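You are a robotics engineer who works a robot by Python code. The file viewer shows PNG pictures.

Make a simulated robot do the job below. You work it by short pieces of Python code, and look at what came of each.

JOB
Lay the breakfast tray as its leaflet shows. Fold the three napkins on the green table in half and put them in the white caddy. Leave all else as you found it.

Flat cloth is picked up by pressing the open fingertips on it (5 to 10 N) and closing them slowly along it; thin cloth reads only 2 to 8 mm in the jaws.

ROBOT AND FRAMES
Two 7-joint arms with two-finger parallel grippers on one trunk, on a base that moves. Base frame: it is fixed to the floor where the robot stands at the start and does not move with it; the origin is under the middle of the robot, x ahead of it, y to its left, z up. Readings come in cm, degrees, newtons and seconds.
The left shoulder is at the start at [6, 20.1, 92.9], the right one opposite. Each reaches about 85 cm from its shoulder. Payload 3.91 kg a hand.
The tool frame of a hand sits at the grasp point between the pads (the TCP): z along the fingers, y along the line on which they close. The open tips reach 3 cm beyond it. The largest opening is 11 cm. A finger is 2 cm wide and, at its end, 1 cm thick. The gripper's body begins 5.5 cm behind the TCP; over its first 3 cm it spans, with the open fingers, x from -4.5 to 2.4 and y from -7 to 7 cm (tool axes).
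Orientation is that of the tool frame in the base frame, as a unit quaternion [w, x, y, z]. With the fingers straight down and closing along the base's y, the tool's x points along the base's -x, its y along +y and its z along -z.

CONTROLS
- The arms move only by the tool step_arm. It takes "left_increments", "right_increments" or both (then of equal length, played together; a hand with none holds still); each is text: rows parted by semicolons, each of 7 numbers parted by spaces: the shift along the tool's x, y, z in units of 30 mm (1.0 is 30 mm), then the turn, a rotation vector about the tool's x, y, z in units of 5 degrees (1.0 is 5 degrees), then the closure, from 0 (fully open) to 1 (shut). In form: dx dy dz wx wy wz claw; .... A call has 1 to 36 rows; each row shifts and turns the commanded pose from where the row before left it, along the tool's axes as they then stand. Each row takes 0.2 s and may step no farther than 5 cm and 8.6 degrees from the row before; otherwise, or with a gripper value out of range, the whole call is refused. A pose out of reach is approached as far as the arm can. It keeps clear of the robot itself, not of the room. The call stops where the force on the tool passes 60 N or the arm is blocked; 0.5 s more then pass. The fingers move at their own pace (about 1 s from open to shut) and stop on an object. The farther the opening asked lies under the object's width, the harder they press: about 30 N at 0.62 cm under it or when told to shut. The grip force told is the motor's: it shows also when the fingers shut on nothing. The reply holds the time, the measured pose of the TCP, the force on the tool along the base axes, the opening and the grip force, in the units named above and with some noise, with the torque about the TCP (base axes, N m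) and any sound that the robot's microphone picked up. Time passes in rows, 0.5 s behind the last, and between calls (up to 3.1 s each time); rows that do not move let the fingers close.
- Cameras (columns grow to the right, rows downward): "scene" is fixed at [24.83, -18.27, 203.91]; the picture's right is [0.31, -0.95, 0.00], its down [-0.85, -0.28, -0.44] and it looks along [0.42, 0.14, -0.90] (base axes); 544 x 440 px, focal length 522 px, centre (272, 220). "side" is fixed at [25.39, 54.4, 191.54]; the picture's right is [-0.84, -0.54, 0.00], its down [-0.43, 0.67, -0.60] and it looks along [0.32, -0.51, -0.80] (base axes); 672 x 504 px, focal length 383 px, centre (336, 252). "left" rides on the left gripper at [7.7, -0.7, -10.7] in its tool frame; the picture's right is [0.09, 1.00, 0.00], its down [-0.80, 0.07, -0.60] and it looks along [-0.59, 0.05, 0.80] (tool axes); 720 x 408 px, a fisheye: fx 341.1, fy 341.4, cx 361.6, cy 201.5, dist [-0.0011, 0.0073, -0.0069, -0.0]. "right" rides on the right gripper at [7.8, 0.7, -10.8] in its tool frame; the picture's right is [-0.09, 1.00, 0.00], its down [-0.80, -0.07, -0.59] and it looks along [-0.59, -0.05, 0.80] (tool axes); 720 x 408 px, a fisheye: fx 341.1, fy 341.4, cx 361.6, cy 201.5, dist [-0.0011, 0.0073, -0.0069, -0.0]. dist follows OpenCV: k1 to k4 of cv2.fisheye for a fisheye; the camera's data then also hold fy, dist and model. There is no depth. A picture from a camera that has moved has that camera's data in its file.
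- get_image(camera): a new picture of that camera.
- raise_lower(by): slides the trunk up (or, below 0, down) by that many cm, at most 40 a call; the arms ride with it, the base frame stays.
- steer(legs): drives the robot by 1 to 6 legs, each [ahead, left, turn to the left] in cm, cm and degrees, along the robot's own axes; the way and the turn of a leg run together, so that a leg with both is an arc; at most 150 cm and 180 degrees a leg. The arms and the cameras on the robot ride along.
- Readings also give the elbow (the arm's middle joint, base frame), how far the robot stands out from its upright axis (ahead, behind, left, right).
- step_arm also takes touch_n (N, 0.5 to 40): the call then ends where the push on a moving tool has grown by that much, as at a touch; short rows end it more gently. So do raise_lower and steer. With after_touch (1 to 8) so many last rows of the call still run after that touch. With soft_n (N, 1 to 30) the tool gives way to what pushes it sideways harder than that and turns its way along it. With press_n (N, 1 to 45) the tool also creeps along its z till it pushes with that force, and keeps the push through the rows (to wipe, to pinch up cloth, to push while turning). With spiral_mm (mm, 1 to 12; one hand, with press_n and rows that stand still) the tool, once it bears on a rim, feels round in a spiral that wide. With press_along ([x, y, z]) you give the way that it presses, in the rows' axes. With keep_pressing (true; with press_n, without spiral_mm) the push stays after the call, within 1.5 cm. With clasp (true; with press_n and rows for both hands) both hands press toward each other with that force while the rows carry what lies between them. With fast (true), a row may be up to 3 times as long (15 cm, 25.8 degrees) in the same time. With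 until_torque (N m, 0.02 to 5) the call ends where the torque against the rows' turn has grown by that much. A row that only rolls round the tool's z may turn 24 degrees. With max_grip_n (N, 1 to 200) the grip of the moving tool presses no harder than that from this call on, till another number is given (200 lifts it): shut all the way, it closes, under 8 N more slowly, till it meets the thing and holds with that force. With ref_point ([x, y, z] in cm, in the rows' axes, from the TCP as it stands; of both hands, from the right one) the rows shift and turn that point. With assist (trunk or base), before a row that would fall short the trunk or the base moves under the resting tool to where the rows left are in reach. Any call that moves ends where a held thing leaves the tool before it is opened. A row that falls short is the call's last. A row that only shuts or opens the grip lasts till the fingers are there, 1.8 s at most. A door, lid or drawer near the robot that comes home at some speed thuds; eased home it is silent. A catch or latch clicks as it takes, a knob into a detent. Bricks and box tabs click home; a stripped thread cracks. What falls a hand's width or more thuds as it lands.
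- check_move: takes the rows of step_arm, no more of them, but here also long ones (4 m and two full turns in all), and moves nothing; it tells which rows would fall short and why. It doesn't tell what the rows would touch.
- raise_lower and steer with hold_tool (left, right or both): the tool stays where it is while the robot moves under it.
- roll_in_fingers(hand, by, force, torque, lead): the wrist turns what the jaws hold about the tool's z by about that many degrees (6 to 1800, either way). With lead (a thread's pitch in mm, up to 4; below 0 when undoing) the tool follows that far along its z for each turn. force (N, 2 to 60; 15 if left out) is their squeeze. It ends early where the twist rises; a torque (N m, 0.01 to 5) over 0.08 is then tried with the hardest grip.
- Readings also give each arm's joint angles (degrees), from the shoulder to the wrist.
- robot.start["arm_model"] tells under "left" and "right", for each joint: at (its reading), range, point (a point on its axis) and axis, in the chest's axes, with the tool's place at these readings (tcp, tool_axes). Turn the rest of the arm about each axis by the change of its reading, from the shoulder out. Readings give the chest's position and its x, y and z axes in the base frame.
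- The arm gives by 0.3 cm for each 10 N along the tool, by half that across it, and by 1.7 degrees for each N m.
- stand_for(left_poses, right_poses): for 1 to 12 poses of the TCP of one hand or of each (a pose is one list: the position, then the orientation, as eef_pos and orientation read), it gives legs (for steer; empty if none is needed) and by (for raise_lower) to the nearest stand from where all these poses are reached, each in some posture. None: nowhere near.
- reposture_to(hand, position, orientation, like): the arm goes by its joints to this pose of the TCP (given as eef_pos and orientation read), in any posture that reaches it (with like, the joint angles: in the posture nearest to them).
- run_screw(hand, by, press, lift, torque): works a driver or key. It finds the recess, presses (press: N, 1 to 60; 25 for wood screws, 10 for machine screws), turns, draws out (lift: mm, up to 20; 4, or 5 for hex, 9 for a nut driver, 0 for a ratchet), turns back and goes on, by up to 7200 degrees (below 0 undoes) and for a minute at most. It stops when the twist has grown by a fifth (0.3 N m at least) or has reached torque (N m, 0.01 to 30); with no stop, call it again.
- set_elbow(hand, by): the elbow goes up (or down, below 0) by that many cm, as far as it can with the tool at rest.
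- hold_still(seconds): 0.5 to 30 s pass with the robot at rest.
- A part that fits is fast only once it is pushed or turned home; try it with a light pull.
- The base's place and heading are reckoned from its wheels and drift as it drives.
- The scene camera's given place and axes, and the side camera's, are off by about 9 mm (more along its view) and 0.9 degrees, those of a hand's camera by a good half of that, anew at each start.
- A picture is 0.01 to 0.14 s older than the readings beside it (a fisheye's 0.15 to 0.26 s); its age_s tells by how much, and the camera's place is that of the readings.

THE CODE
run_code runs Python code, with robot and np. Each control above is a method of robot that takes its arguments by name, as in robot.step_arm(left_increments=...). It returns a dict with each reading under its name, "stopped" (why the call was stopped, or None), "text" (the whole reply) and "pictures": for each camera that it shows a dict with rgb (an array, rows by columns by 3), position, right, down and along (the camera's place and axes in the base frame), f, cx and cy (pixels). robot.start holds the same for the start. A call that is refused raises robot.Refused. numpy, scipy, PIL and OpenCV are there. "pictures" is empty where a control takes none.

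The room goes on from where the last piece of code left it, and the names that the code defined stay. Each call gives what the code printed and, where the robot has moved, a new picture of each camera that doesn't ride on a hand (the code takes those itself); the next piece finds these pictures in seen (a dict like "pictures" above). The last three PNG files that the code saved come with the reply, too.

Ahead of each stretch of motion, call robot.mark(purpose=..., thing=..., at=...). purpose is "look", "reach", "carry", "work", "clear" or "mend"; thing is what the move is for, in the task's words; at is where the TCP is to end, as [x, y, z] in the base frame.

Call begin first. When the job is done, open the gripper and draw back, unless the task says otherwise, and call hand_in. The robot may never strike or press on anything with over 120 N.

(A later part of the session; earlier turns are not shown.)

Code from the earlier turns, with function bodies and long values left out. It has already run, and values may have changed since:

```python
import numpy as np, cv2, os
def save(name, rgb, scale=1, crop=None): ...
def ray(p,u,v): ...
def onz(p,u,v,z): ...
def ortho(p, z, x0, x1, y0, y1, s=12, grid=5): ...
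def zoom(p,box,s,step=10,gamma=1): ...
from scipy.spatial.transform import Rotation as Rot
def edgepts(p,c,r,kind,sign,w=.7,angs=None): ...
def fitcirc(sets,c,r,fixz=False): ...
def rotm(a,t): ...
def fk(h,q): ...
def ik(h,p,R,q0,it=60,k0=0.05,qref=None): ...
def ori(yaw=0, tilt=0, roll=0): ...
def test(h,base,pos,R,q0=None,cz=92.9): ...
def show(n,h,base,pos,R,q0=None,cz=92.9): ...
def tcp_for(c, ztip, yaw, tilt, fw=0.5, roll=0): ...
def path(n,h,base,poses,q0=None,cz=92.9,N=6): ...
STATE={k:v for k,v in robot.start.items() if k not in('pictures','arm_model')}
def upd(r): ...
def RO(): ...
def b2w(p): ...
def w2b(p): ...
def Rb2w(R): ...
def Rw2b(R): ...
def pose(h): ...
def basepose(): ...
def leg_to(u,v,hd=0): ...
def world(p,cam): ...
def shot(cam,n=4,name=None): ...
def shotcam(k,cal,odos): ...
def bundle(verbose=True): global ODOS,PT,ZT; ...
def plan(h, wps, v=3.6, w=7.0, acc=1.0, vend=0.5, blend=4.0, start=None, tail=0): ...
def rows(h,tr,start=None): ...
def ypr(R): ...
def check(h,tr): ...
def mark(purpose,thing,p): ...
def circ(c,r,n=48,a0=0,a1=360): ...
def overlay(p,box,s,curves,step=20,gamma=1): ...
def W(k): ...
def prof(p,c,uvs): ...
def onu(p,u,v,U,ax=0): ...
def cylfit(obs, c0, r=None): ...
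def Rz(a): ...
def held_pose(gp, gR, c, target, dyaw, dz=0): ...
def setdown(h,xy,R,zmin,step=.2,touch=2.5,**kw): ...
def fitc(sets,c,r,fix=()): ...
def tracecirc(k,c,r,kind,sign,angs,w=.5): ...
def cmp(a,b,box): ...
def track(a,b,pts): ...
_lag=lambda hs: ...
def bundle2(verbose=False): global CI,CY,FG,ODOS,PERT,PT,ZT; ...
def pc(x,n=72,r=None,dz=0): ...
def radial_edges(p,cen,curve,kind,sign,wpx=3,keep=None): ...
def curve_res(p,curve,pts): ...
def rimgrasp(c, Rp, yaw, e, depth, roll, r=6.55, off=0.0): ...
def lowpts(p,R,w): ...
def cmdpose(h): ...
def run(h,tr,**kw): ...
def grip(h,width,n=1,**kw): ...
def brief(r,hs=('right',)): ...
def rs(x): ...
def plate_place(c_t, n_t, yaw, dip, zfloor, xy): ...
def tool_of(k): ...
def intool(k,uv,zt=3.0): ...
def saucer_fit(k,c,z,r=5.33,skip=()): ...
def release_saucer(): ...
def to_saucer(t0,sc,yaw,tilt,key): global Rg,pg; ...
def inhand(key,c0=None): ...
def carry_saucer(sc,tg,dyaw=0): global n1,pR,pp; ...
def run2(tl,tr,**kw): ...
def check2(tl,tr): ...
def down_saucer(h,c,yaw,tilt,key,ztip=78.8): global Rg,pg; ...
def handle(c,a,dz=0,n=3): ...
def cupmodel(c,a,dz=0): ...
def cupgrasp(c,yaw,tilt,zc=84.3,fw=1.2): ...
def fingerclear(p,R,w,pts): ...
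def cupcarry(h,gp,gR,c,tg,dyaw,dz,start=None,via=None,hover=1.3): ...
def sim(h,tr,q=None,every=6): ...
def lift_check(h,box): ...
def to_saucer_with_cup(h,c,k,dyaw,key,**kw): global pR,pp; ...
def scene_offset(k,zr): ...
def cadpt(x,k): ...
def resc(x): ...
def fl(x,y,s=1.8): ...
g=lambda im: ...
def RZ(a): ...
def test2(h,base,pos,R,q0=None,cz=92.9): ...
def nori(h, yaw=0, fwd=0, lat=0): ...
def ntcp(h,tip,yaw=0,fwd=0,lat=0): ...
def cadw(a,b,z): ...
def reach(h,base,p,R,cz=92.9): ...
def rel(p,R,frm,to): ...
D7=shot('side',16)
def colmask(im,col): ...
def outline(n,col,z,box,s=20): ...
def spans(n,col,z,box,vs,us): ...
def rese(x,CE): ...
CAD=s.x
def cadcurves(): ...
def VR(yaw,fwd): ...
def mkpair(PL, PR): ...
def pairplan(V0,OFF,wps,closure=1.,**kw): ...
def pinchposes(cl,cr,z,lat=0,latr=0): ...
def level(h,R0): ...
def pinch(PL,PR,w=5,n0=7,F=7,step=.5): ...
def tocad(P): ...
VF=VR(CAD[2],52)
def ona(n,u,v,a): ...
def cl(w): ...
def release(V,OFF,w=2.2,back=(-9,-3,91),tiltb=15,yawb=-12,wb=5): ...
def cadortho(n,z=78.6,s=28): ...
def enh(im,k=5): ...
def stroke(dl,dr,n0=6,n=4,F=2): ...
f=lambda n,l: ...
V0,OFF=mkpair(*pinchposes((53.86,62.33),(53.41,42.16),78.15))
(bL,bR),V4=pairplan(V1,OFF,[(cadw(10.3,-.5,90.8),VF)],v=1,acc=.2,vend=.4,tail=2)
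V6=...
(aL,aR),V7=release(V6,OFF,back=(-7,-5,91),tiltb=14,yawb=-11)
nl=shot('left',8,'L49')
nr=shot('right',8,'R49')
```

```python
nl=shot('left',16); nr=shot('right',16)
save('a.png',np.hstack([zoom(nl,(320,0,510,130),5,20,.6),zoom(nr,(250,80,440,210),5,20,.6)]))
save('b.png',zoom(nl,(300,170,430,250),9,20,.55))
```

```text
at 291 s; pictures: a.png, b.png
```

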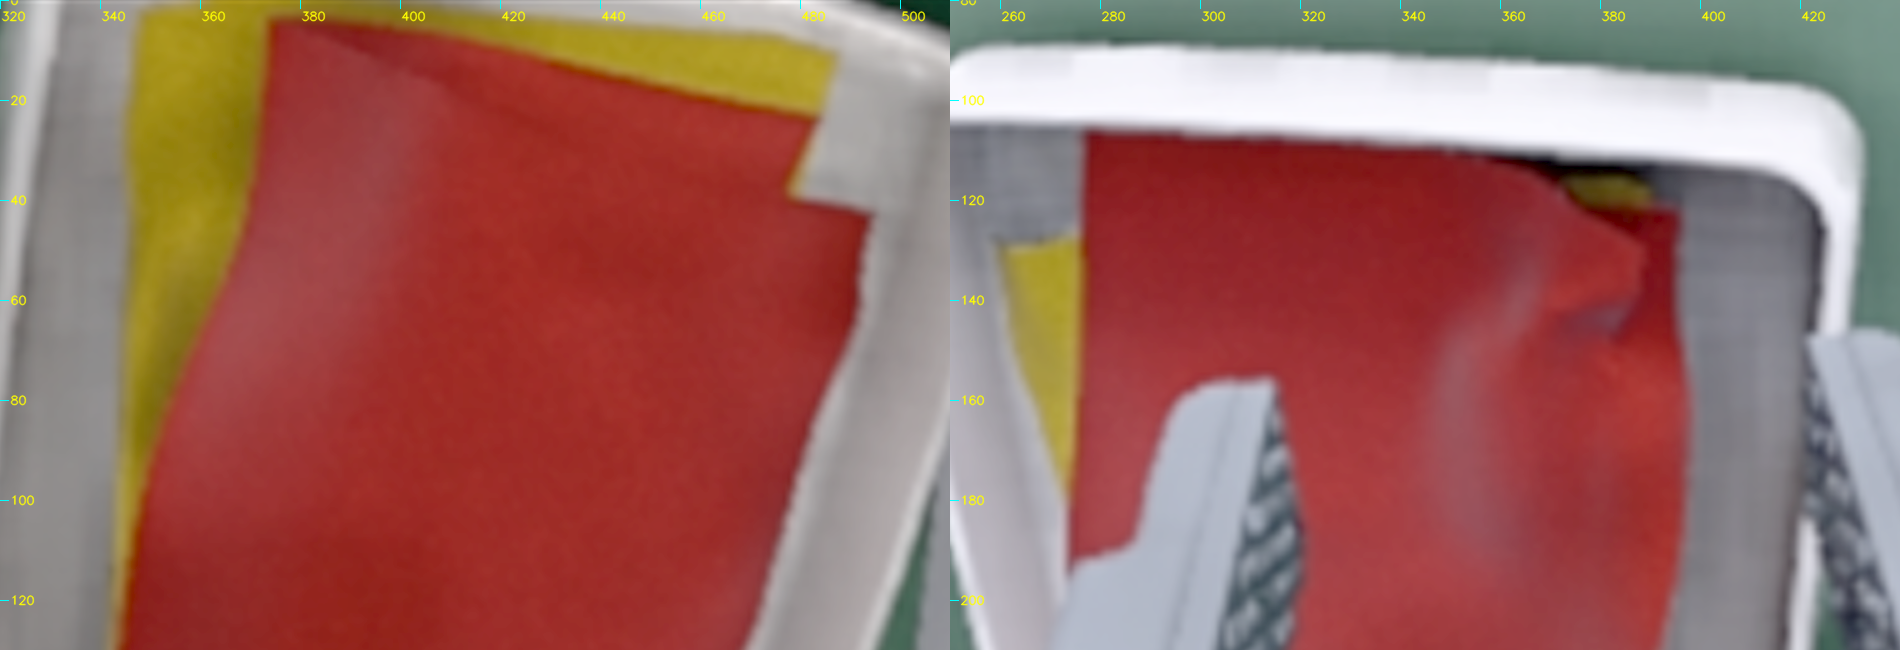

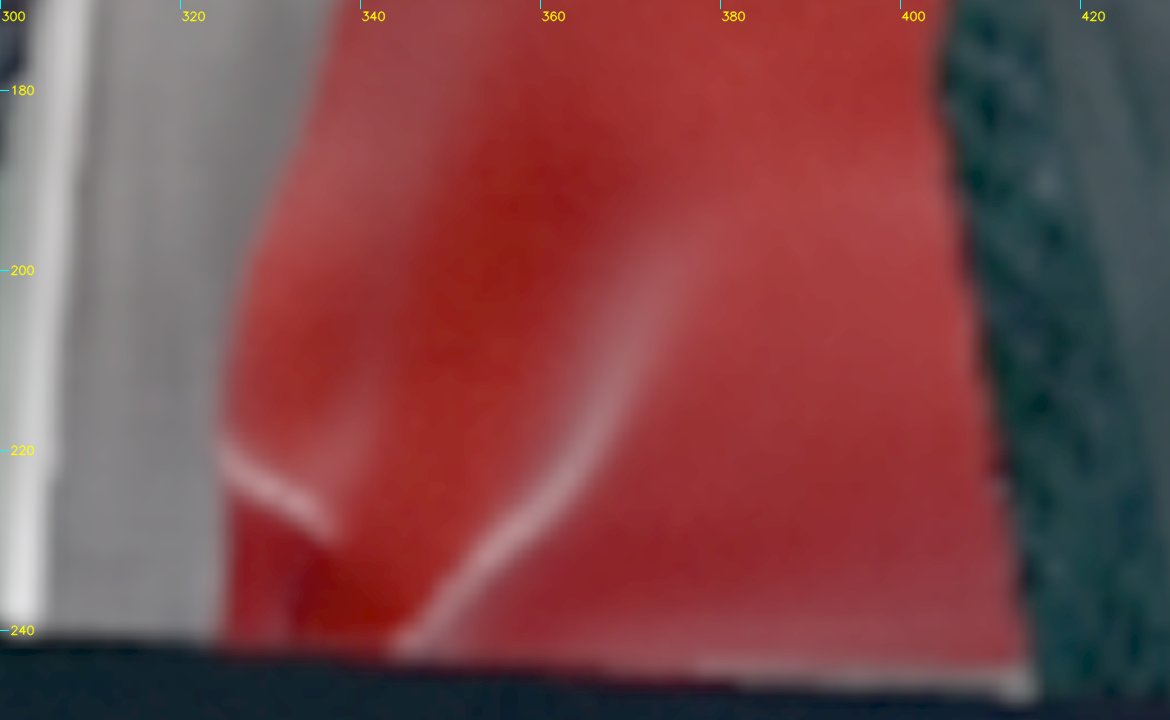

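```python
b=basepose(); print(b,STATE['chest position'])
def toP(PL,PR):
    tt=[]
    for h,P in(('left',PL),('right',PR)):
        p,R=pose(h); Rm=Rot.from_rotvec(.75*Rot.from_matrix(P[1]@R.T).as_rotvec()).as_matrix()@R
        tt.append(plan(h,[(P[0]+[-2,3,6],Rm,5),(P[0],P[1],5)],v=2.8,acc=.6,vend=.3,blend=4,tail=2))
    return tt
for lat in(15,20,25,30):
    s=np.sin(np.radians(lat))
    PL,PR=pinchposes((83.6,62.3-.85*np.cos(np.radians(lat))),(83.15,42.1),78.8,lat); PL=(PL[0]+[0,0,.85*s],PL[1])
    print(lat,reach('left',b,*PL).round(1),reach('right',b,*PR).round(1)); check2(*toP(PL,PR))
```

```text
[17.14856896 71.24190705 -2.95163719] [6.89, 72.87, 92.8]
15 64.7 62.5
20 rows: every row is in reach
20 64.0 62.5
20 rows: every row is in reach
25 63.3 62.5
20 rows: every row is in reach
30 62.7 62.5
20 rows: every row is in reach
at 291 s; pictures: scene, side
```

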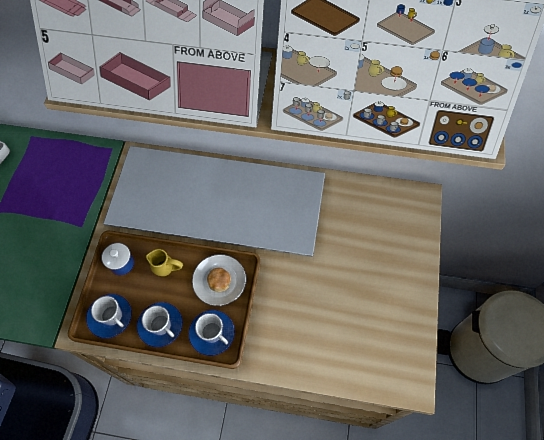

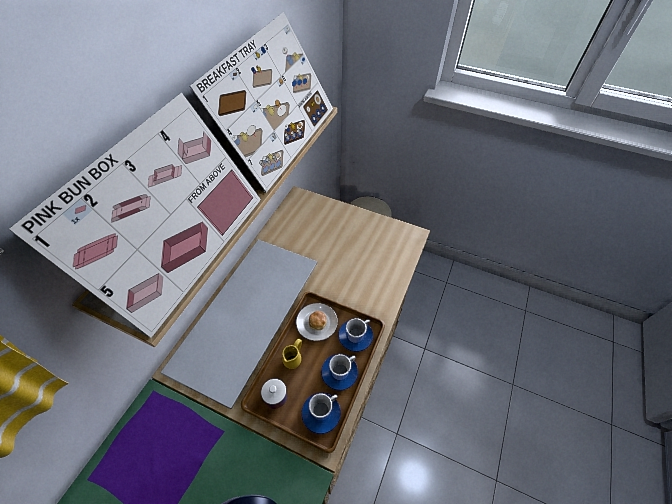

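```python
LAT=27
def purp(ul,ur,z):
    PL,PR=pinchposes((ul,61.6),(ur,42.1),z,LAT); return (PL[0]+[0,0,.38],PL[1]),PR
PL,PR=purp(83.6,83.15,78.8)
tt=toP(PL,PR)
if check2(*tt):
    mark('reach','purple napkin',PR[0])
    r=run2(*tt)
    level('left',PL[1]); level('right',PR[1])
    nl=shot('left',4,'L50'); nr=shot('right',4,'R50')
    save('a.png',np.vstack([nl['rgb'],nr['rgb']]),1.6)
    spans(nl,'p',77.8,(68,100,36,68),[64.2,63.5,62.3],[83.6]); spans(nr,'p',77.8,(68,100,36,68),[40.6,41.3,42.1],[83.2])
```

```text
20 rows: every row is in reach
left t 295.8 pos [83.71 63.07 81.78] yaw/tilt -91.2 26.8 F [-0.3, -1.0, -0.3] M [0.07, 0.02, 0.02] w 4.99 gf 0.1 q [-6, 76, 39, 33, -33, 74, -63]
right t 295.8 pos [83.14 42.04 81.68] yaw/tilt -139.9 0.1 F [1.1, 0.2, -0.2] M [-0.02, 0.15, 0.0] w 5.04 gf 0.1 q [3, 63, 6, 36, -26, 82, -88]
  >> ['left_mean force: [-0.29, -0.7, -0.2]', 'right_mean force: [1.0, 0.14, -0.08]']
left tip [83.69 61.72 79.1 ] finger height diff deg -0.02
right tip [83.14 42.04 78.68] finger height diff deg 0.09
  v 64.2 u 71.12..96.22 mid 83.67 len 25.10
  v 63.5 u 71.28..96.22 mid 83.75 len 24.95
  v 62.3 u 71.47..96.22 mid 83.85 len 24.75
  u 83.6 v 45.67..64.62
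  v 40.6 u 70.62..95.88 mid 83.25 len 25.25
  v 41.3 u 70.67..95.88 mid 83.28 len 25.20
  v 42.1 u 70.78..95.83 mid 83.30 len 25.05
  u 83.2 v 39.48..49.62
at 296 s; pictures: scene, side, a.png
```

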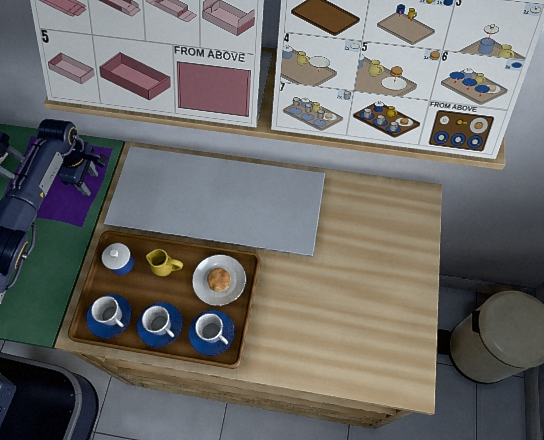

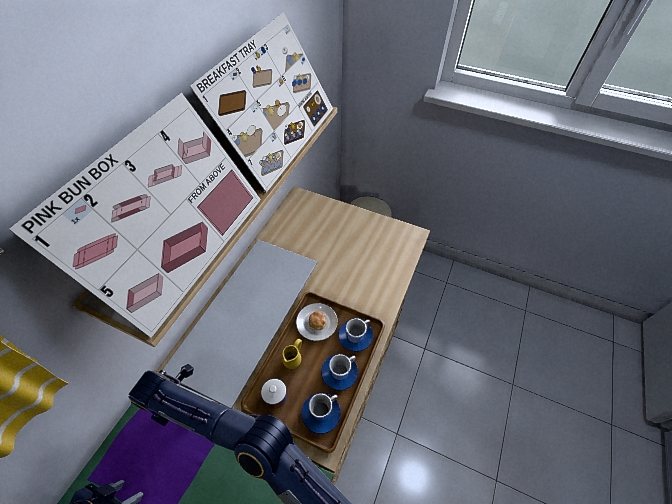

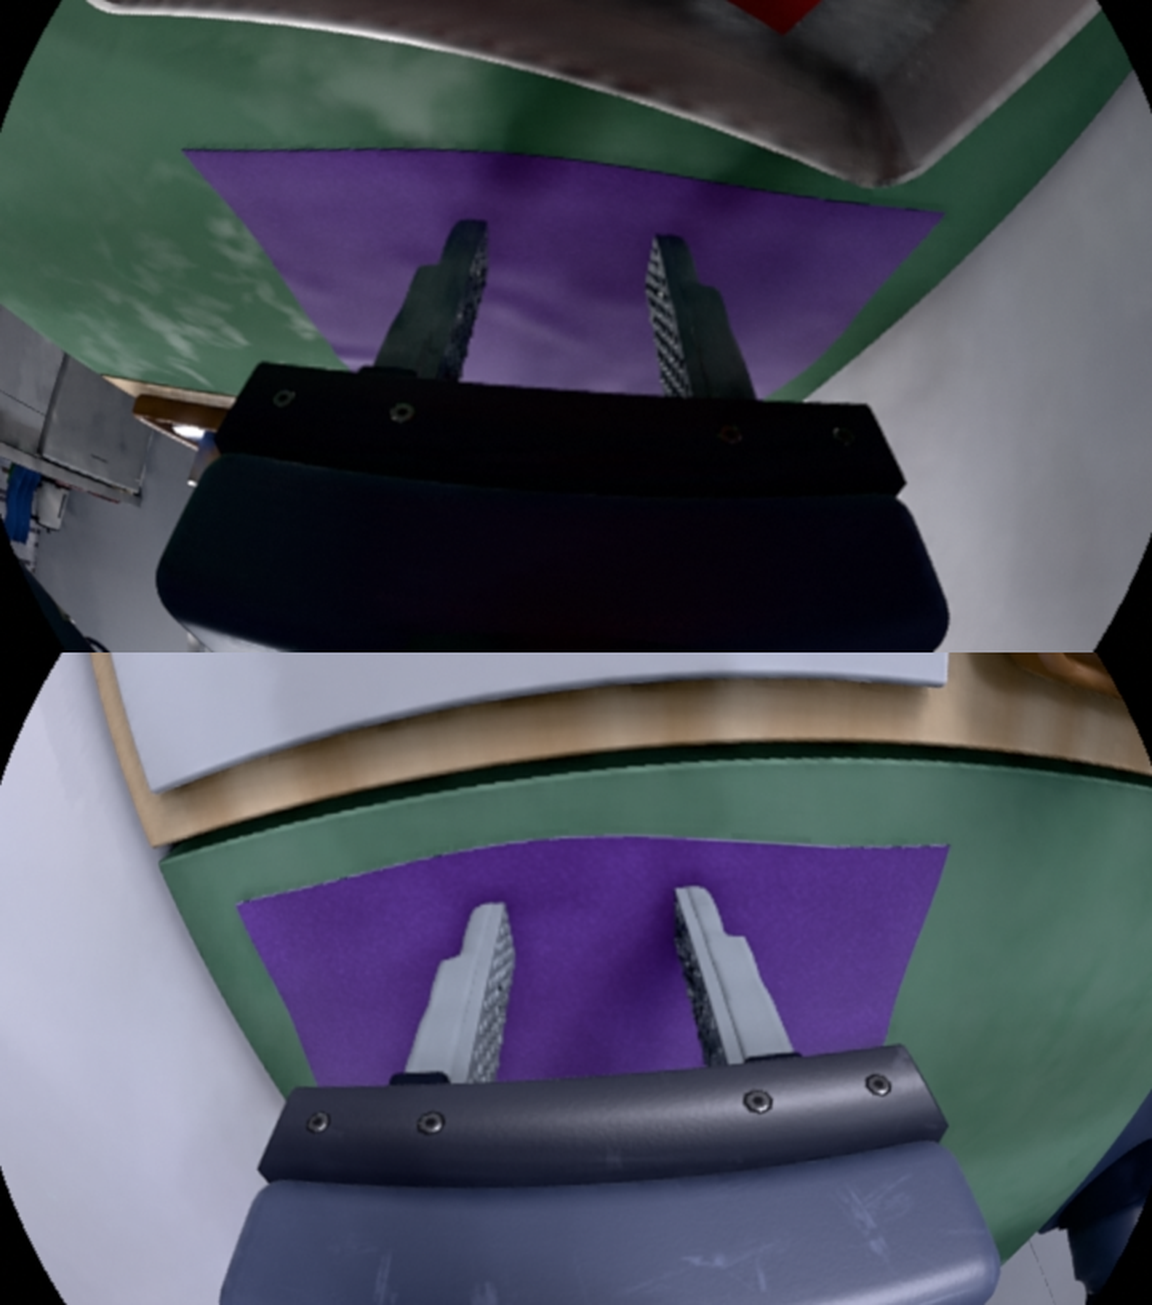

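```python
PL,PR=purp(83.7,83.15,78.68); PL=(PL[0]+[0,.25,0],PL[1])
mark('work','purple napkin',PR[0]-[0,0,.55])
r=pinch(PL,PR,F=9)
level('left',PL[1]); level('right',PR[1])
nl=shot('left',4,'L51'); nr=shot('right',4,'R51')
save('a.png',np.vstack([zoom(nl,(120,60,600,260),3,20,.7),zoom(nr,(140,80,620,280),3,20,.8)]))
spans(nl,'p',77.8,(68,100,36,68),[64.2,63.5,62.3],[83.6]); spans(nr,'p',77.8,(68,100,36,68),[40.6,41.3,42.1],[83.2])
```

```text
left t 304.3 pos [83.78 62.79 81.25] yaw/tilt -91.8 27.4 F [-0.8, -1.3, 9.7] M [0.0, 0.0, 0.03] w 0.55 gf 5.6 q [-6, 77, 39, 32, -33, 74, -65]
right t 304.3 pos [83.28 42.11 81.17] yaw/tilt -13.3 0.6 F [4.6, -0.1, 10.4] M [0.05, -0.01, -0.01] w 0.18 gf 29.9 q [3, 63, 6, 37, -26, 80, -88]
  >> ['left_mean force: [-1.24, 0.02, 9.76]', 'right_mean force: [3.02, 0.08, 8.8]']
left tip [83.74 61.41 78.59] finger height diff deg 0.04
right tip [83.31 42.11 78.17] finger height diff deg -0.56
  v 64.2 u 73.67..92.67 mid 83.17 len 19.00
  v 63.5 u 73.67..92.78 mid 83.22 len 19.10
  v 62.3 u 73.83..92.97 mid 83.40 len 19.15
  u 83.6 v 46.52..59.33
  v 40.6 u 76.47..93.58 mid 85.03 len 17.10
  v 41.3 u 71.83..93.58 mid 82.70 len 21.75
  v 42.1 u 71.97..93.58 mid 82.78 len 21.60
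  u 83.2 v 39.83..41.23
at 304 s; pictures: scene, side, a.png
```

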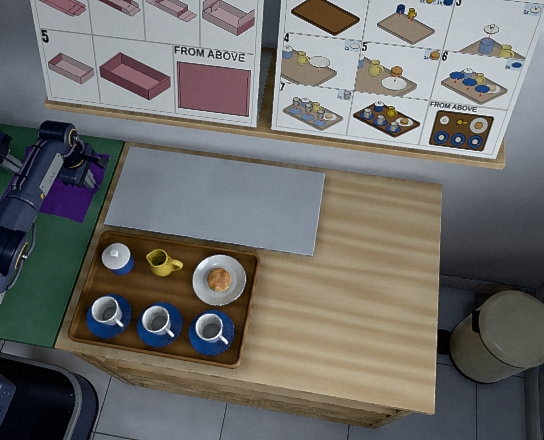

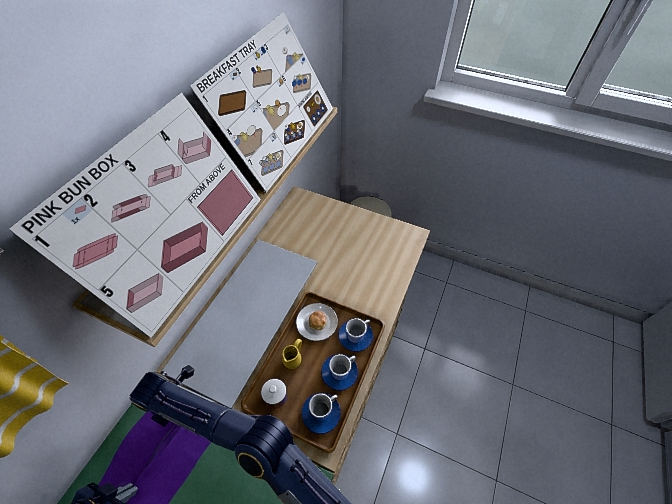

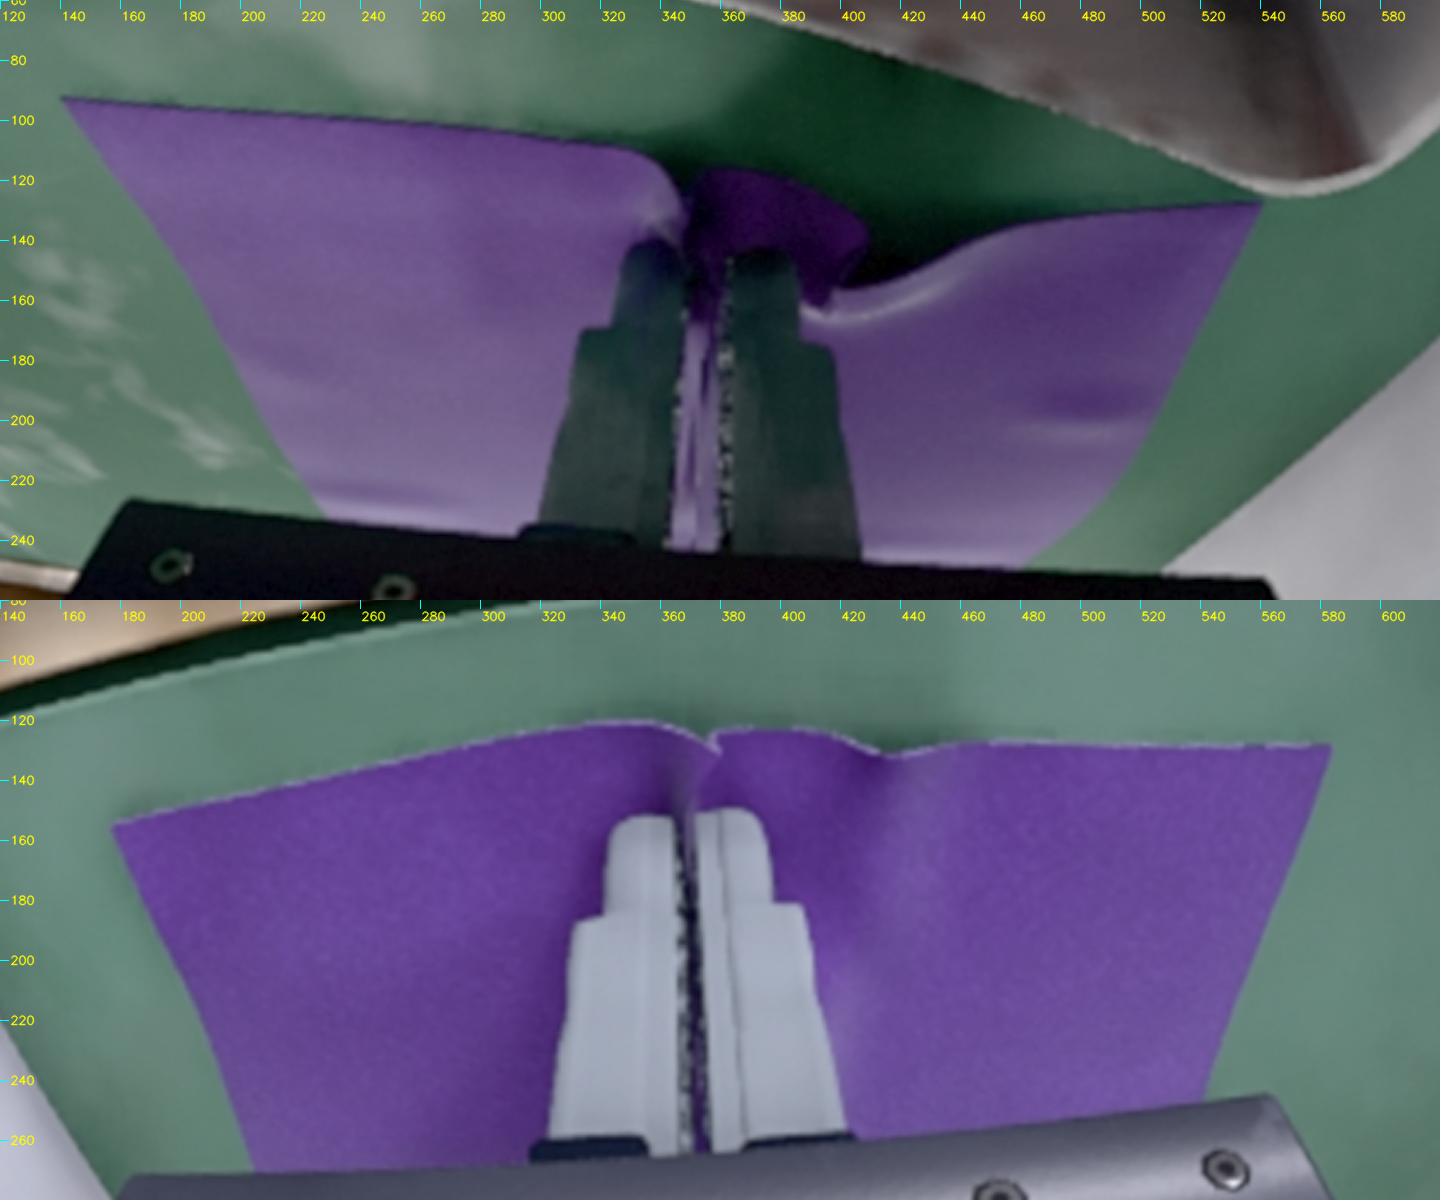

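```python
def onv(n,u,v,V):
    d=ray(n,u,v); return n['position']+d*(V-n['position'][1])/d[1]
def edge(n,pts,V):
    P=np.array([onv(n,*uv,V) for uv in pts]); print(P[:,[0,2]].round(1).tolist(),'len',np.linalg.norm(np.diff(P,axis=0),axis=1).sum().round(1))
edge(nl,[(349,126),(355,118),(370,117),(395,126),(409,138),(404,150),(397,157),(415,153),(440,143),(460,134),(490,130),(540,127)],64.4)
edge(nl,[(349,126),(342,116),(330,109),(280,103),(200,96),(140,92)],64.8)
edge(nr,[(380,131),(365,123),(345,120),(300,126),(240,140),(177,154)],39.8)
edge(nr,[(380,131),(377,124),(410,123),(436,131),(465,127),(520,128),(584,128)],39.9)
nl=shot('left',16); D8=shot('side',16); S8=shot('scene',16)
save('a.png',np.hstack([zoom(nl,(310,100,480,200),7,20,.5),zoom(D8,(80,420,180,504),8.34,20,.6)[:700]]))
```

```text
[[83.5, 78.9], [83.8, 78.4], [84.4, 78.3], [85.5, 78.7], [86.0, 79.3], [85.8, 79.9], [85.5, 80.3], [86.3, 80.0], [87.4, 79.4], [88.3, 78.8], [89.8, 78.4], [92.6, 77.8]] len 11.9
[[83.5, 79.2], [83.2, 78.7], [82.7, 78.3], [80.5, 78.1], [76.5, 77.6], [72.7, 77.1]] len 11.3
[[82.7, 78.7], [83.4, 77.6], [84.4, 77.0], [86.7, 77.0], [89.7, 77.6], [93.5, 77.9]] len 11.7
[[82.7, 78.5], [82.8, 77.7], [81.3, 77.9], [80.3, 79.0], [78.9, 78.9], [76.4, 79.3], [73.1, 79.6]] len 11.2
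at 304 s; pictures: none, as the robot has not moved
```

```python
nr=shot('right',16)
save('c.png',np.hstack([zoom(nl,(310,100,470,200),6,20,.5),zoom(nr,(310,100,470,200),6,20,.6)]))
save('d.png',np.hstack([zoom(D8,(80,410,200,504),8,20,.6),zoom(S8,(0,130,120,224),8,20,.6)]))
```

```text
at 304 s; pictures: c.png, d.png
```

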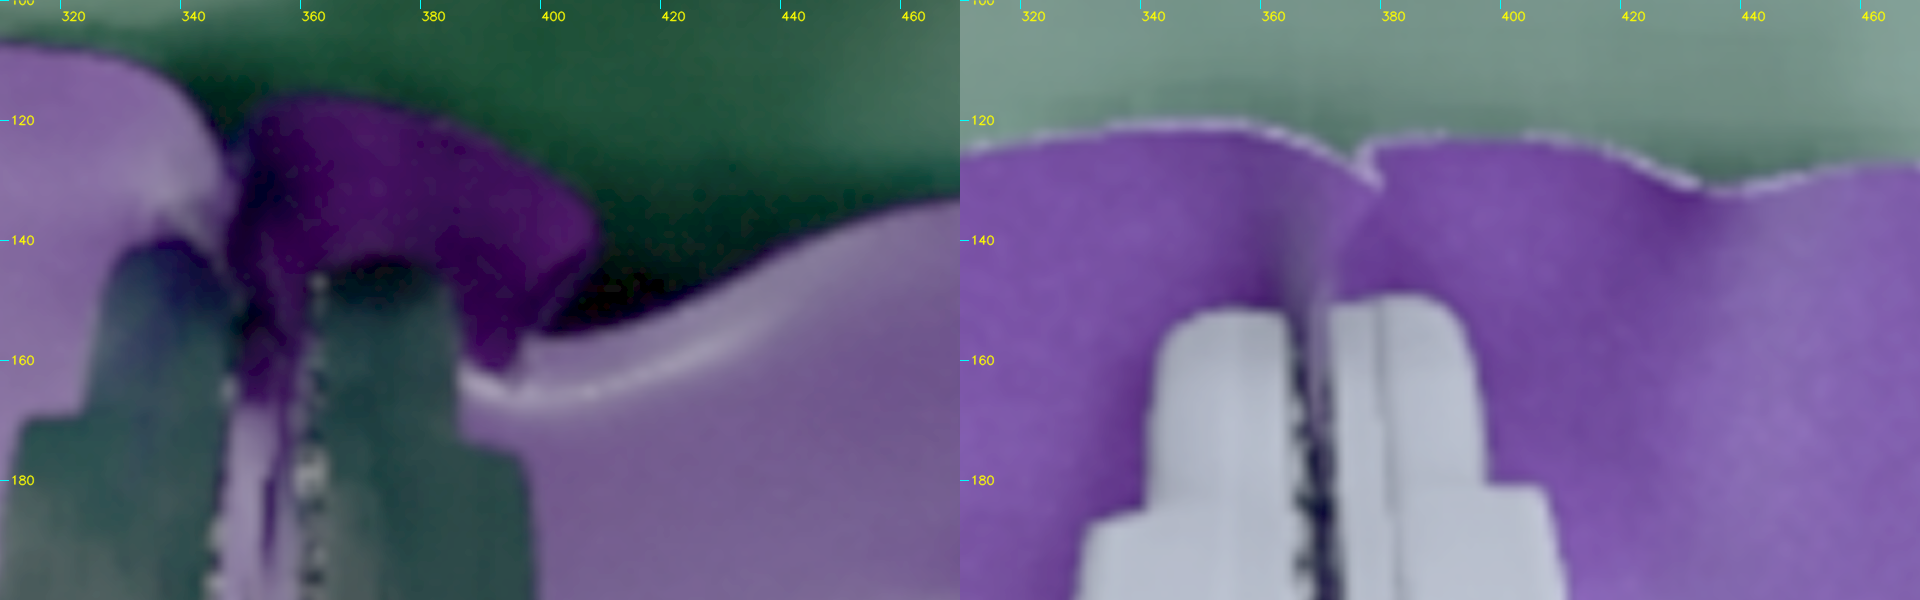

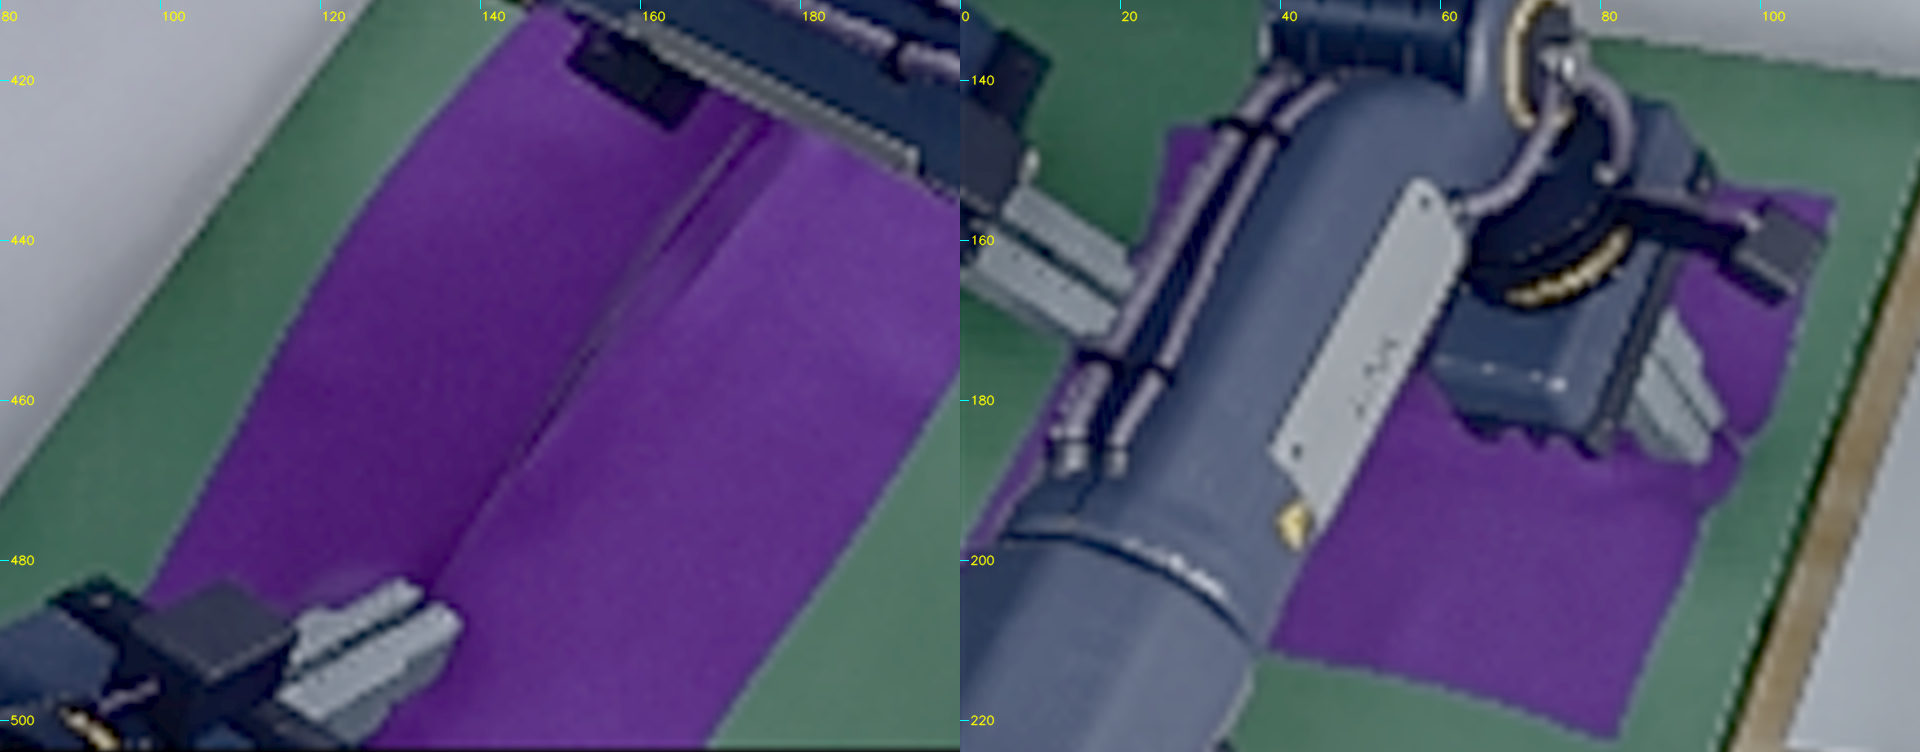

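```python
spans(D8,'p',77.8,(68,100,36,68),[48,50,52,54,56,58,60],[])
save('a.png',np.hstack([ortho(D7,77.8,68,100,36,68,24,2),ortho(D8,77.8,68,100,36,68,24,2)]))
spans(D7,'p',77.8,(68,100,36,68),[48,50,52,54,56,58,60],[])
```

```text
v 48 u 73.67..94.67 mid 84.17 len 21.00
  v 50 u 73.78..94.92 mid 84.35 len 21.15
  v 52 u 73.83..95.12 mid 84.47 len 21.30
  v 54 u 73.92..95.08 mid 84.50 len 21.15
  v 56 u 74.17..94.88 mid 84.53 len 20.70
  v 58 u 74.42..94.53 mid 84.47 len 20.10
  v 60 u 74.62..94.12 mid 84.38 len 19.50
  v 48 u 72.22..96.92 mid 84.57 len 24.70
  v 50 u 72.33..97.22 mid 84.78 len 24.90
  v 52 u 72.17..97.42 mid 84.80 len 25.25
  v 54 u 72.28..97.42 mid 84.85 len 25.15
  v 56 u 72.33..97.33 mid 84.83 len 25.00
  v 58 u 72.47..97.12 mid 84.80 len 24.65
  v 60 u 72.88..96.97 mid 84.92 len 24.10
at 304 s; pictures: a.png
```

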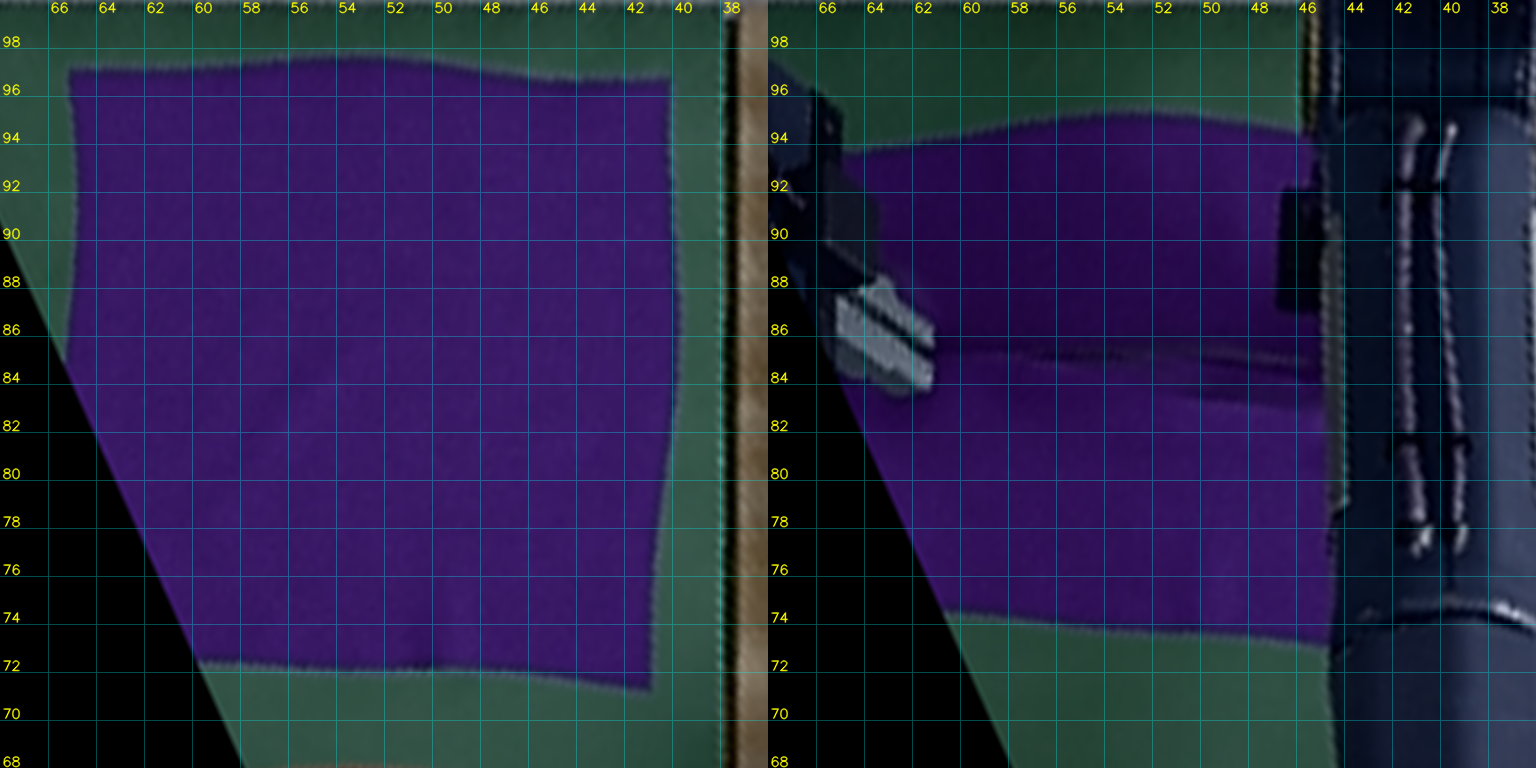

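```python
V0,OFF=mkpair(pose('left'),(pose('right')[0],nori('right',-1.3)))
y0=np.degrees(np.arctan2(V0[1][1,0],V0[1][0,0]))
(aL,aR),V1=pairplan(V0,OFF,[(V0[0]+[-1.5,0,16.3],VR(y0-2,26)),(cadw(1,-10,95.2),VR(-11,42)),(cadw(9.9,0.1,94.4),VF)],v=2.4,acc=.25,vend=.5,blend=4)
(bL,bR),V4=pairplan(V1,OFF,[(cadw(9.9,0.1,90.4),VF)],v=1.1,acc=.2,vend=.4,tail=2)
aL+=bL; aR+=bR
print(len(aL),max(reach('right',basepose(),t[0],t[1]) for t in aR),max(reach('left',basepose(),t[0],t[1]) for t in aL))
pts=np.array([(x,y,3) for x in(-1,1) for y in(-1.1,1.1)]+[(x,y,z) for x in(-4.5,2.4) for y in(-7,7) for z in(-5.5,-8.5)]+[(11.5,y,z) for y in(-2.5,2.5) for z in(-9,-14)])
print('max u',max((t[0]+pts@t[1].T)[:,0].max() for t in aL))
if check2(aL,aR):
    mark('carry','purple napkin',aR[-1][0])
    r=run2(aL,aR)
    nl=shot('left',6,'L52'); nr=shot('right',6,'R52')
    save('a.png',np.vstack([overlay(nl,(0,0,400,260),3.5,cadcurves(),50,.7),overlay(nr,(320,0,720,260),3.5,cadcurves(),50)]))
```

```text
40 62.18670265595568 64.8844122760108
max u 100.05999381346764
40 rows: every row is in reach
left t 309.4 pos [85.44 84.83 96.87] yaw/tilt -48.5 48.1 F [-0.5, -0.4, -0.5] M [-0.07, 0.03, 0.06] w 0.21 gf 30.1 q [30, 46, 56, 68, -31, 47, -97]
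right t 309.4 pos [81.69 64.55 96.74] yaw/tilt -10.9 41.3 F [0.6, 0.2, -0.2] M [-0.01, 0.08, 0.01] w 0.18 gf 30.2 q [-32, 42, -6, 73, -50, 47, -31]
left t 313.9 pos [96.76 93.11 91.94] yaw/tilt -48.3 56.4 F [-0.7, -0.2, 0.1] M [-0.03, 0.07, 0.06] w 0.21 gf 29.6 q [24, 69, 60, 26, -29, 61, -130]
right t 313.9 pos [91.31 73.17 91.81] yaw/tilt -14.8 51.6 F [0.4, 0.3, 0.0] M [-0.01, 0.09, 0.0] w 0.18 gf 29.9 q [-35, 69, -11, 43, -55, 48, -23]
  >> ['left_mean force: [-0.59, -0.38, 0.02]', 'right_mean force: [0.41, 0.29, -0.14]']
at 314 s; pictures: scene, side, a.png
```

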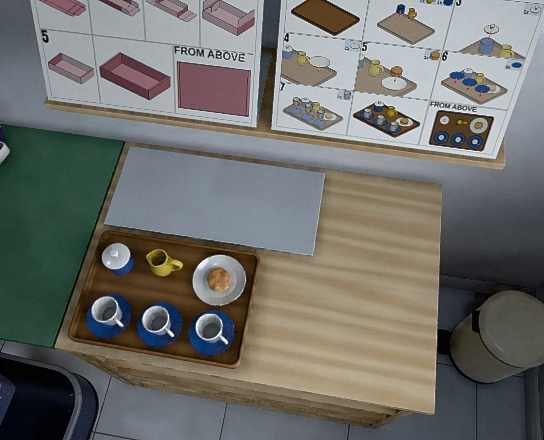

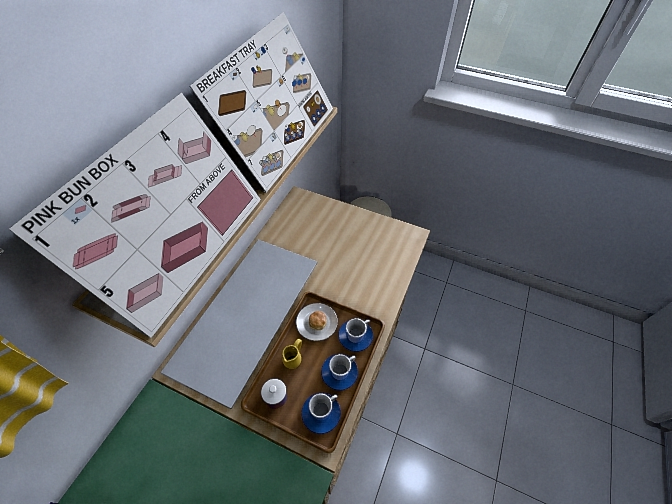

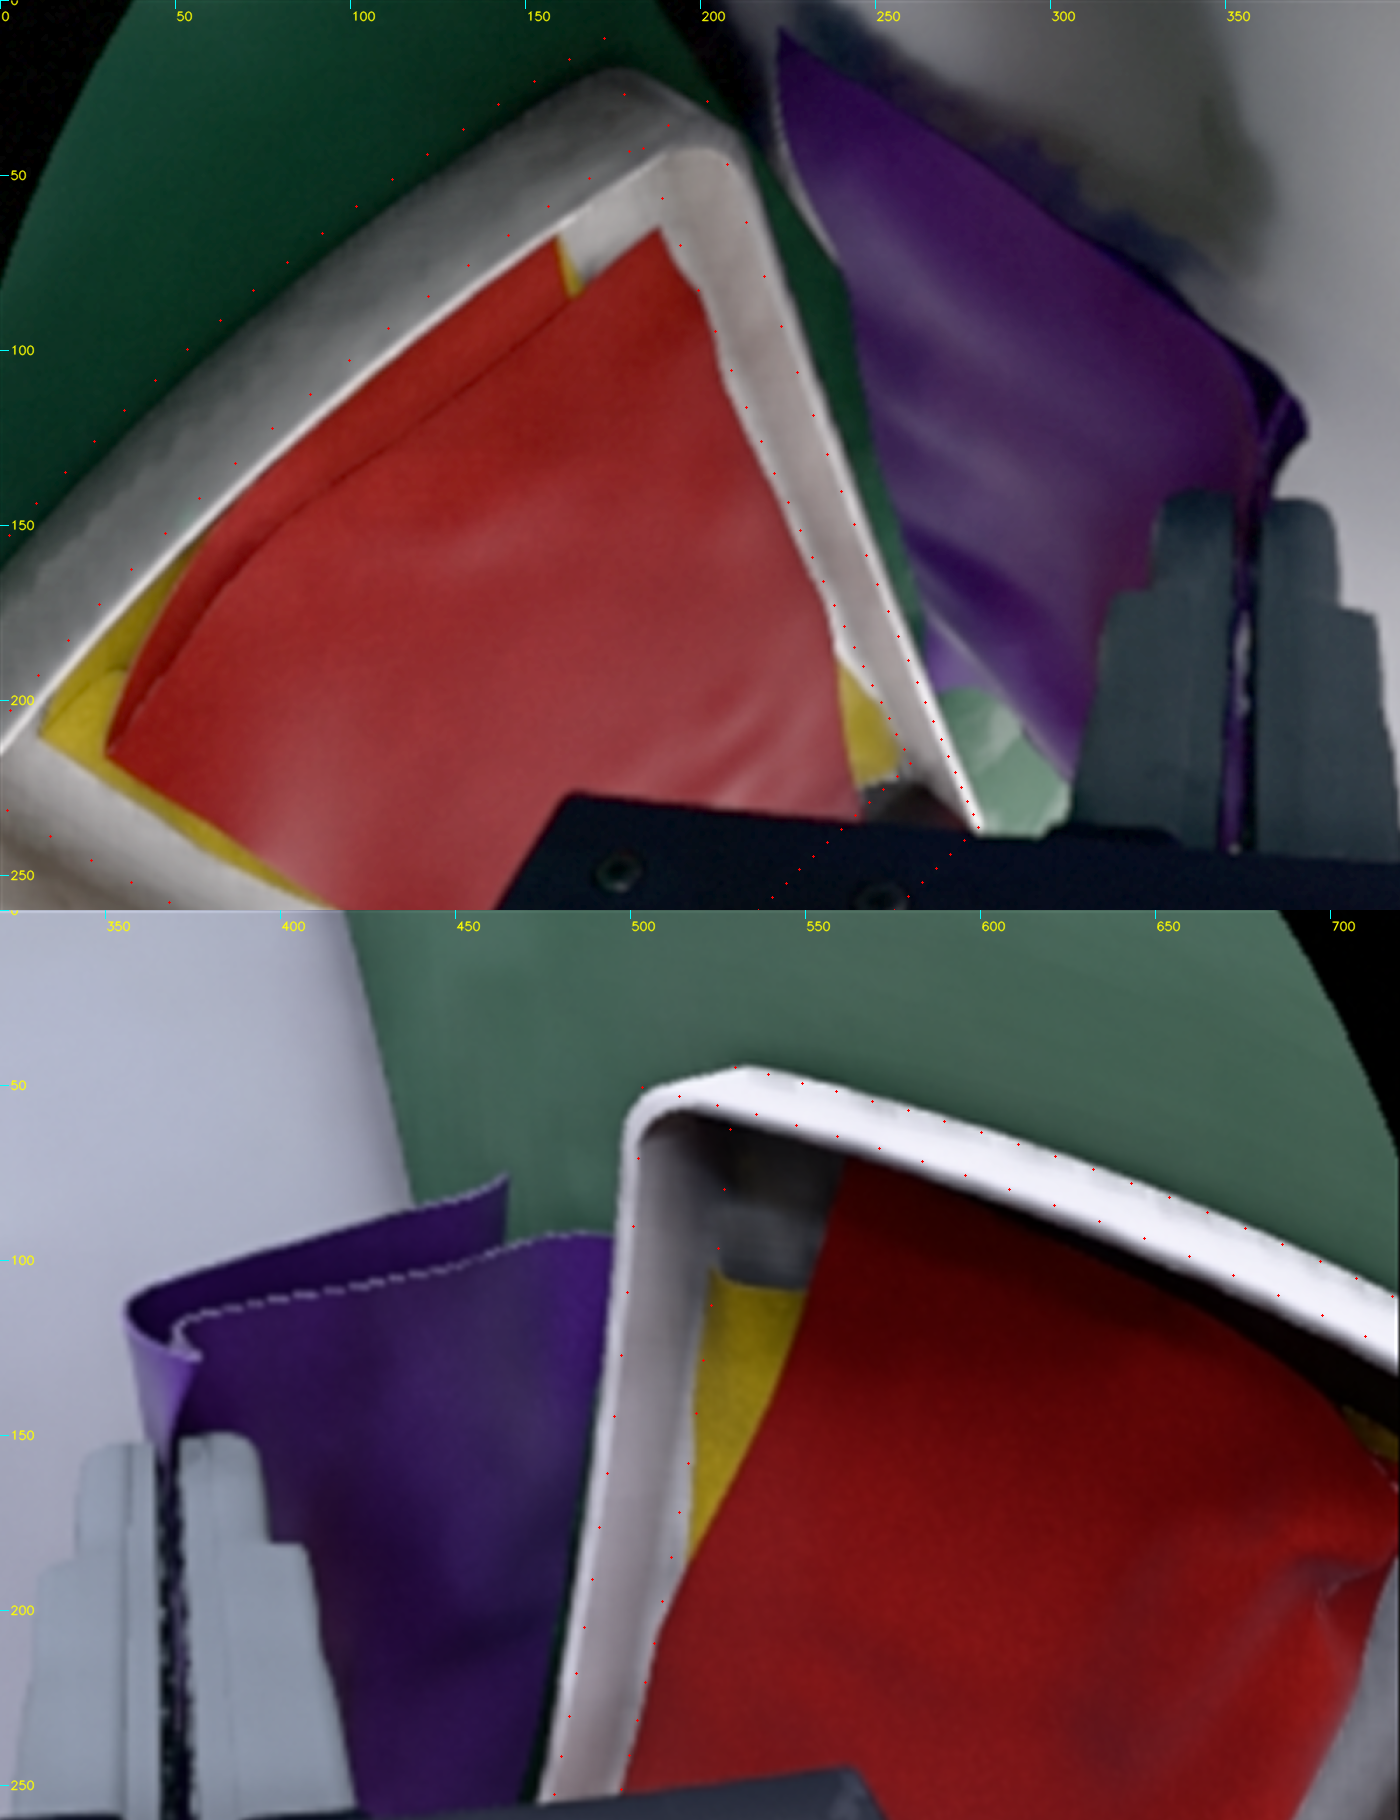

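```python
for n,pts in((nl,[(222.5,8),(240,78),(258,155)]),(nr,[(465,75),(495,94),(480,190),(470,250)])):
    for uv in pts: print(uv,[tocad(onz(n,*uv,z)).round(1).tolist() for z in(78.5,79.5,80.5,81.5)])
for h in('left','right'): p,R=pose(h); print(h,tocad(p+3*R[:,2]).round(2))
save('a.png',np.hstack([cadortho(nl,78.6),cadortho(nr,78.6)]))
```

```text
(222.5, 8) [[11.0, 13.2, 78.5], [10.5, 13.8, 79.5], [10.0, 14.5, 80.5], [9.5, 15.1, 81.5]]
(240, 78) [[10.9, 7.2, 78.5], [10.4, 8.2, 79.5], [9.9, 9.1, 80.5], [9.4, 10.1, 81.5]]
(258, 155) [[10.4, -2.3, 78.5], [10.0, -0.8, 79.5], [9.5, 0.7, 80.5], [9.0, 2.2, 81.5]]
(465, 75) [[12.8, -11.4, 78.5], [12.1, -11.8, 79.5], [11.4, -12.1, 80.5], [10.7, -12.4, 81.5]]
(495, 94) [[10.2, -10.6, 78.5], [9.6, -11.0, 79.5], [9.0, -11.4, 80.5], [8.4, -11.8, 81.5]]
(480, 190) [[10.6, -2.3, 78.5], [10.0, -3.1, 79.5], [9.4, -3.9, 80.5], [8.8, -4.7, 81.5]]
(470, 250) [[10.7, 4.6, 78.5], [10.1, 3.4, 79.5], [9.5, 2.3, 80.5], [8.9, 1.2, 81.5]]
left [ 9.72  9.71 90.28]
right [ 9.94 -9.59 89.95]
at 314 s; pictures: a.png
```

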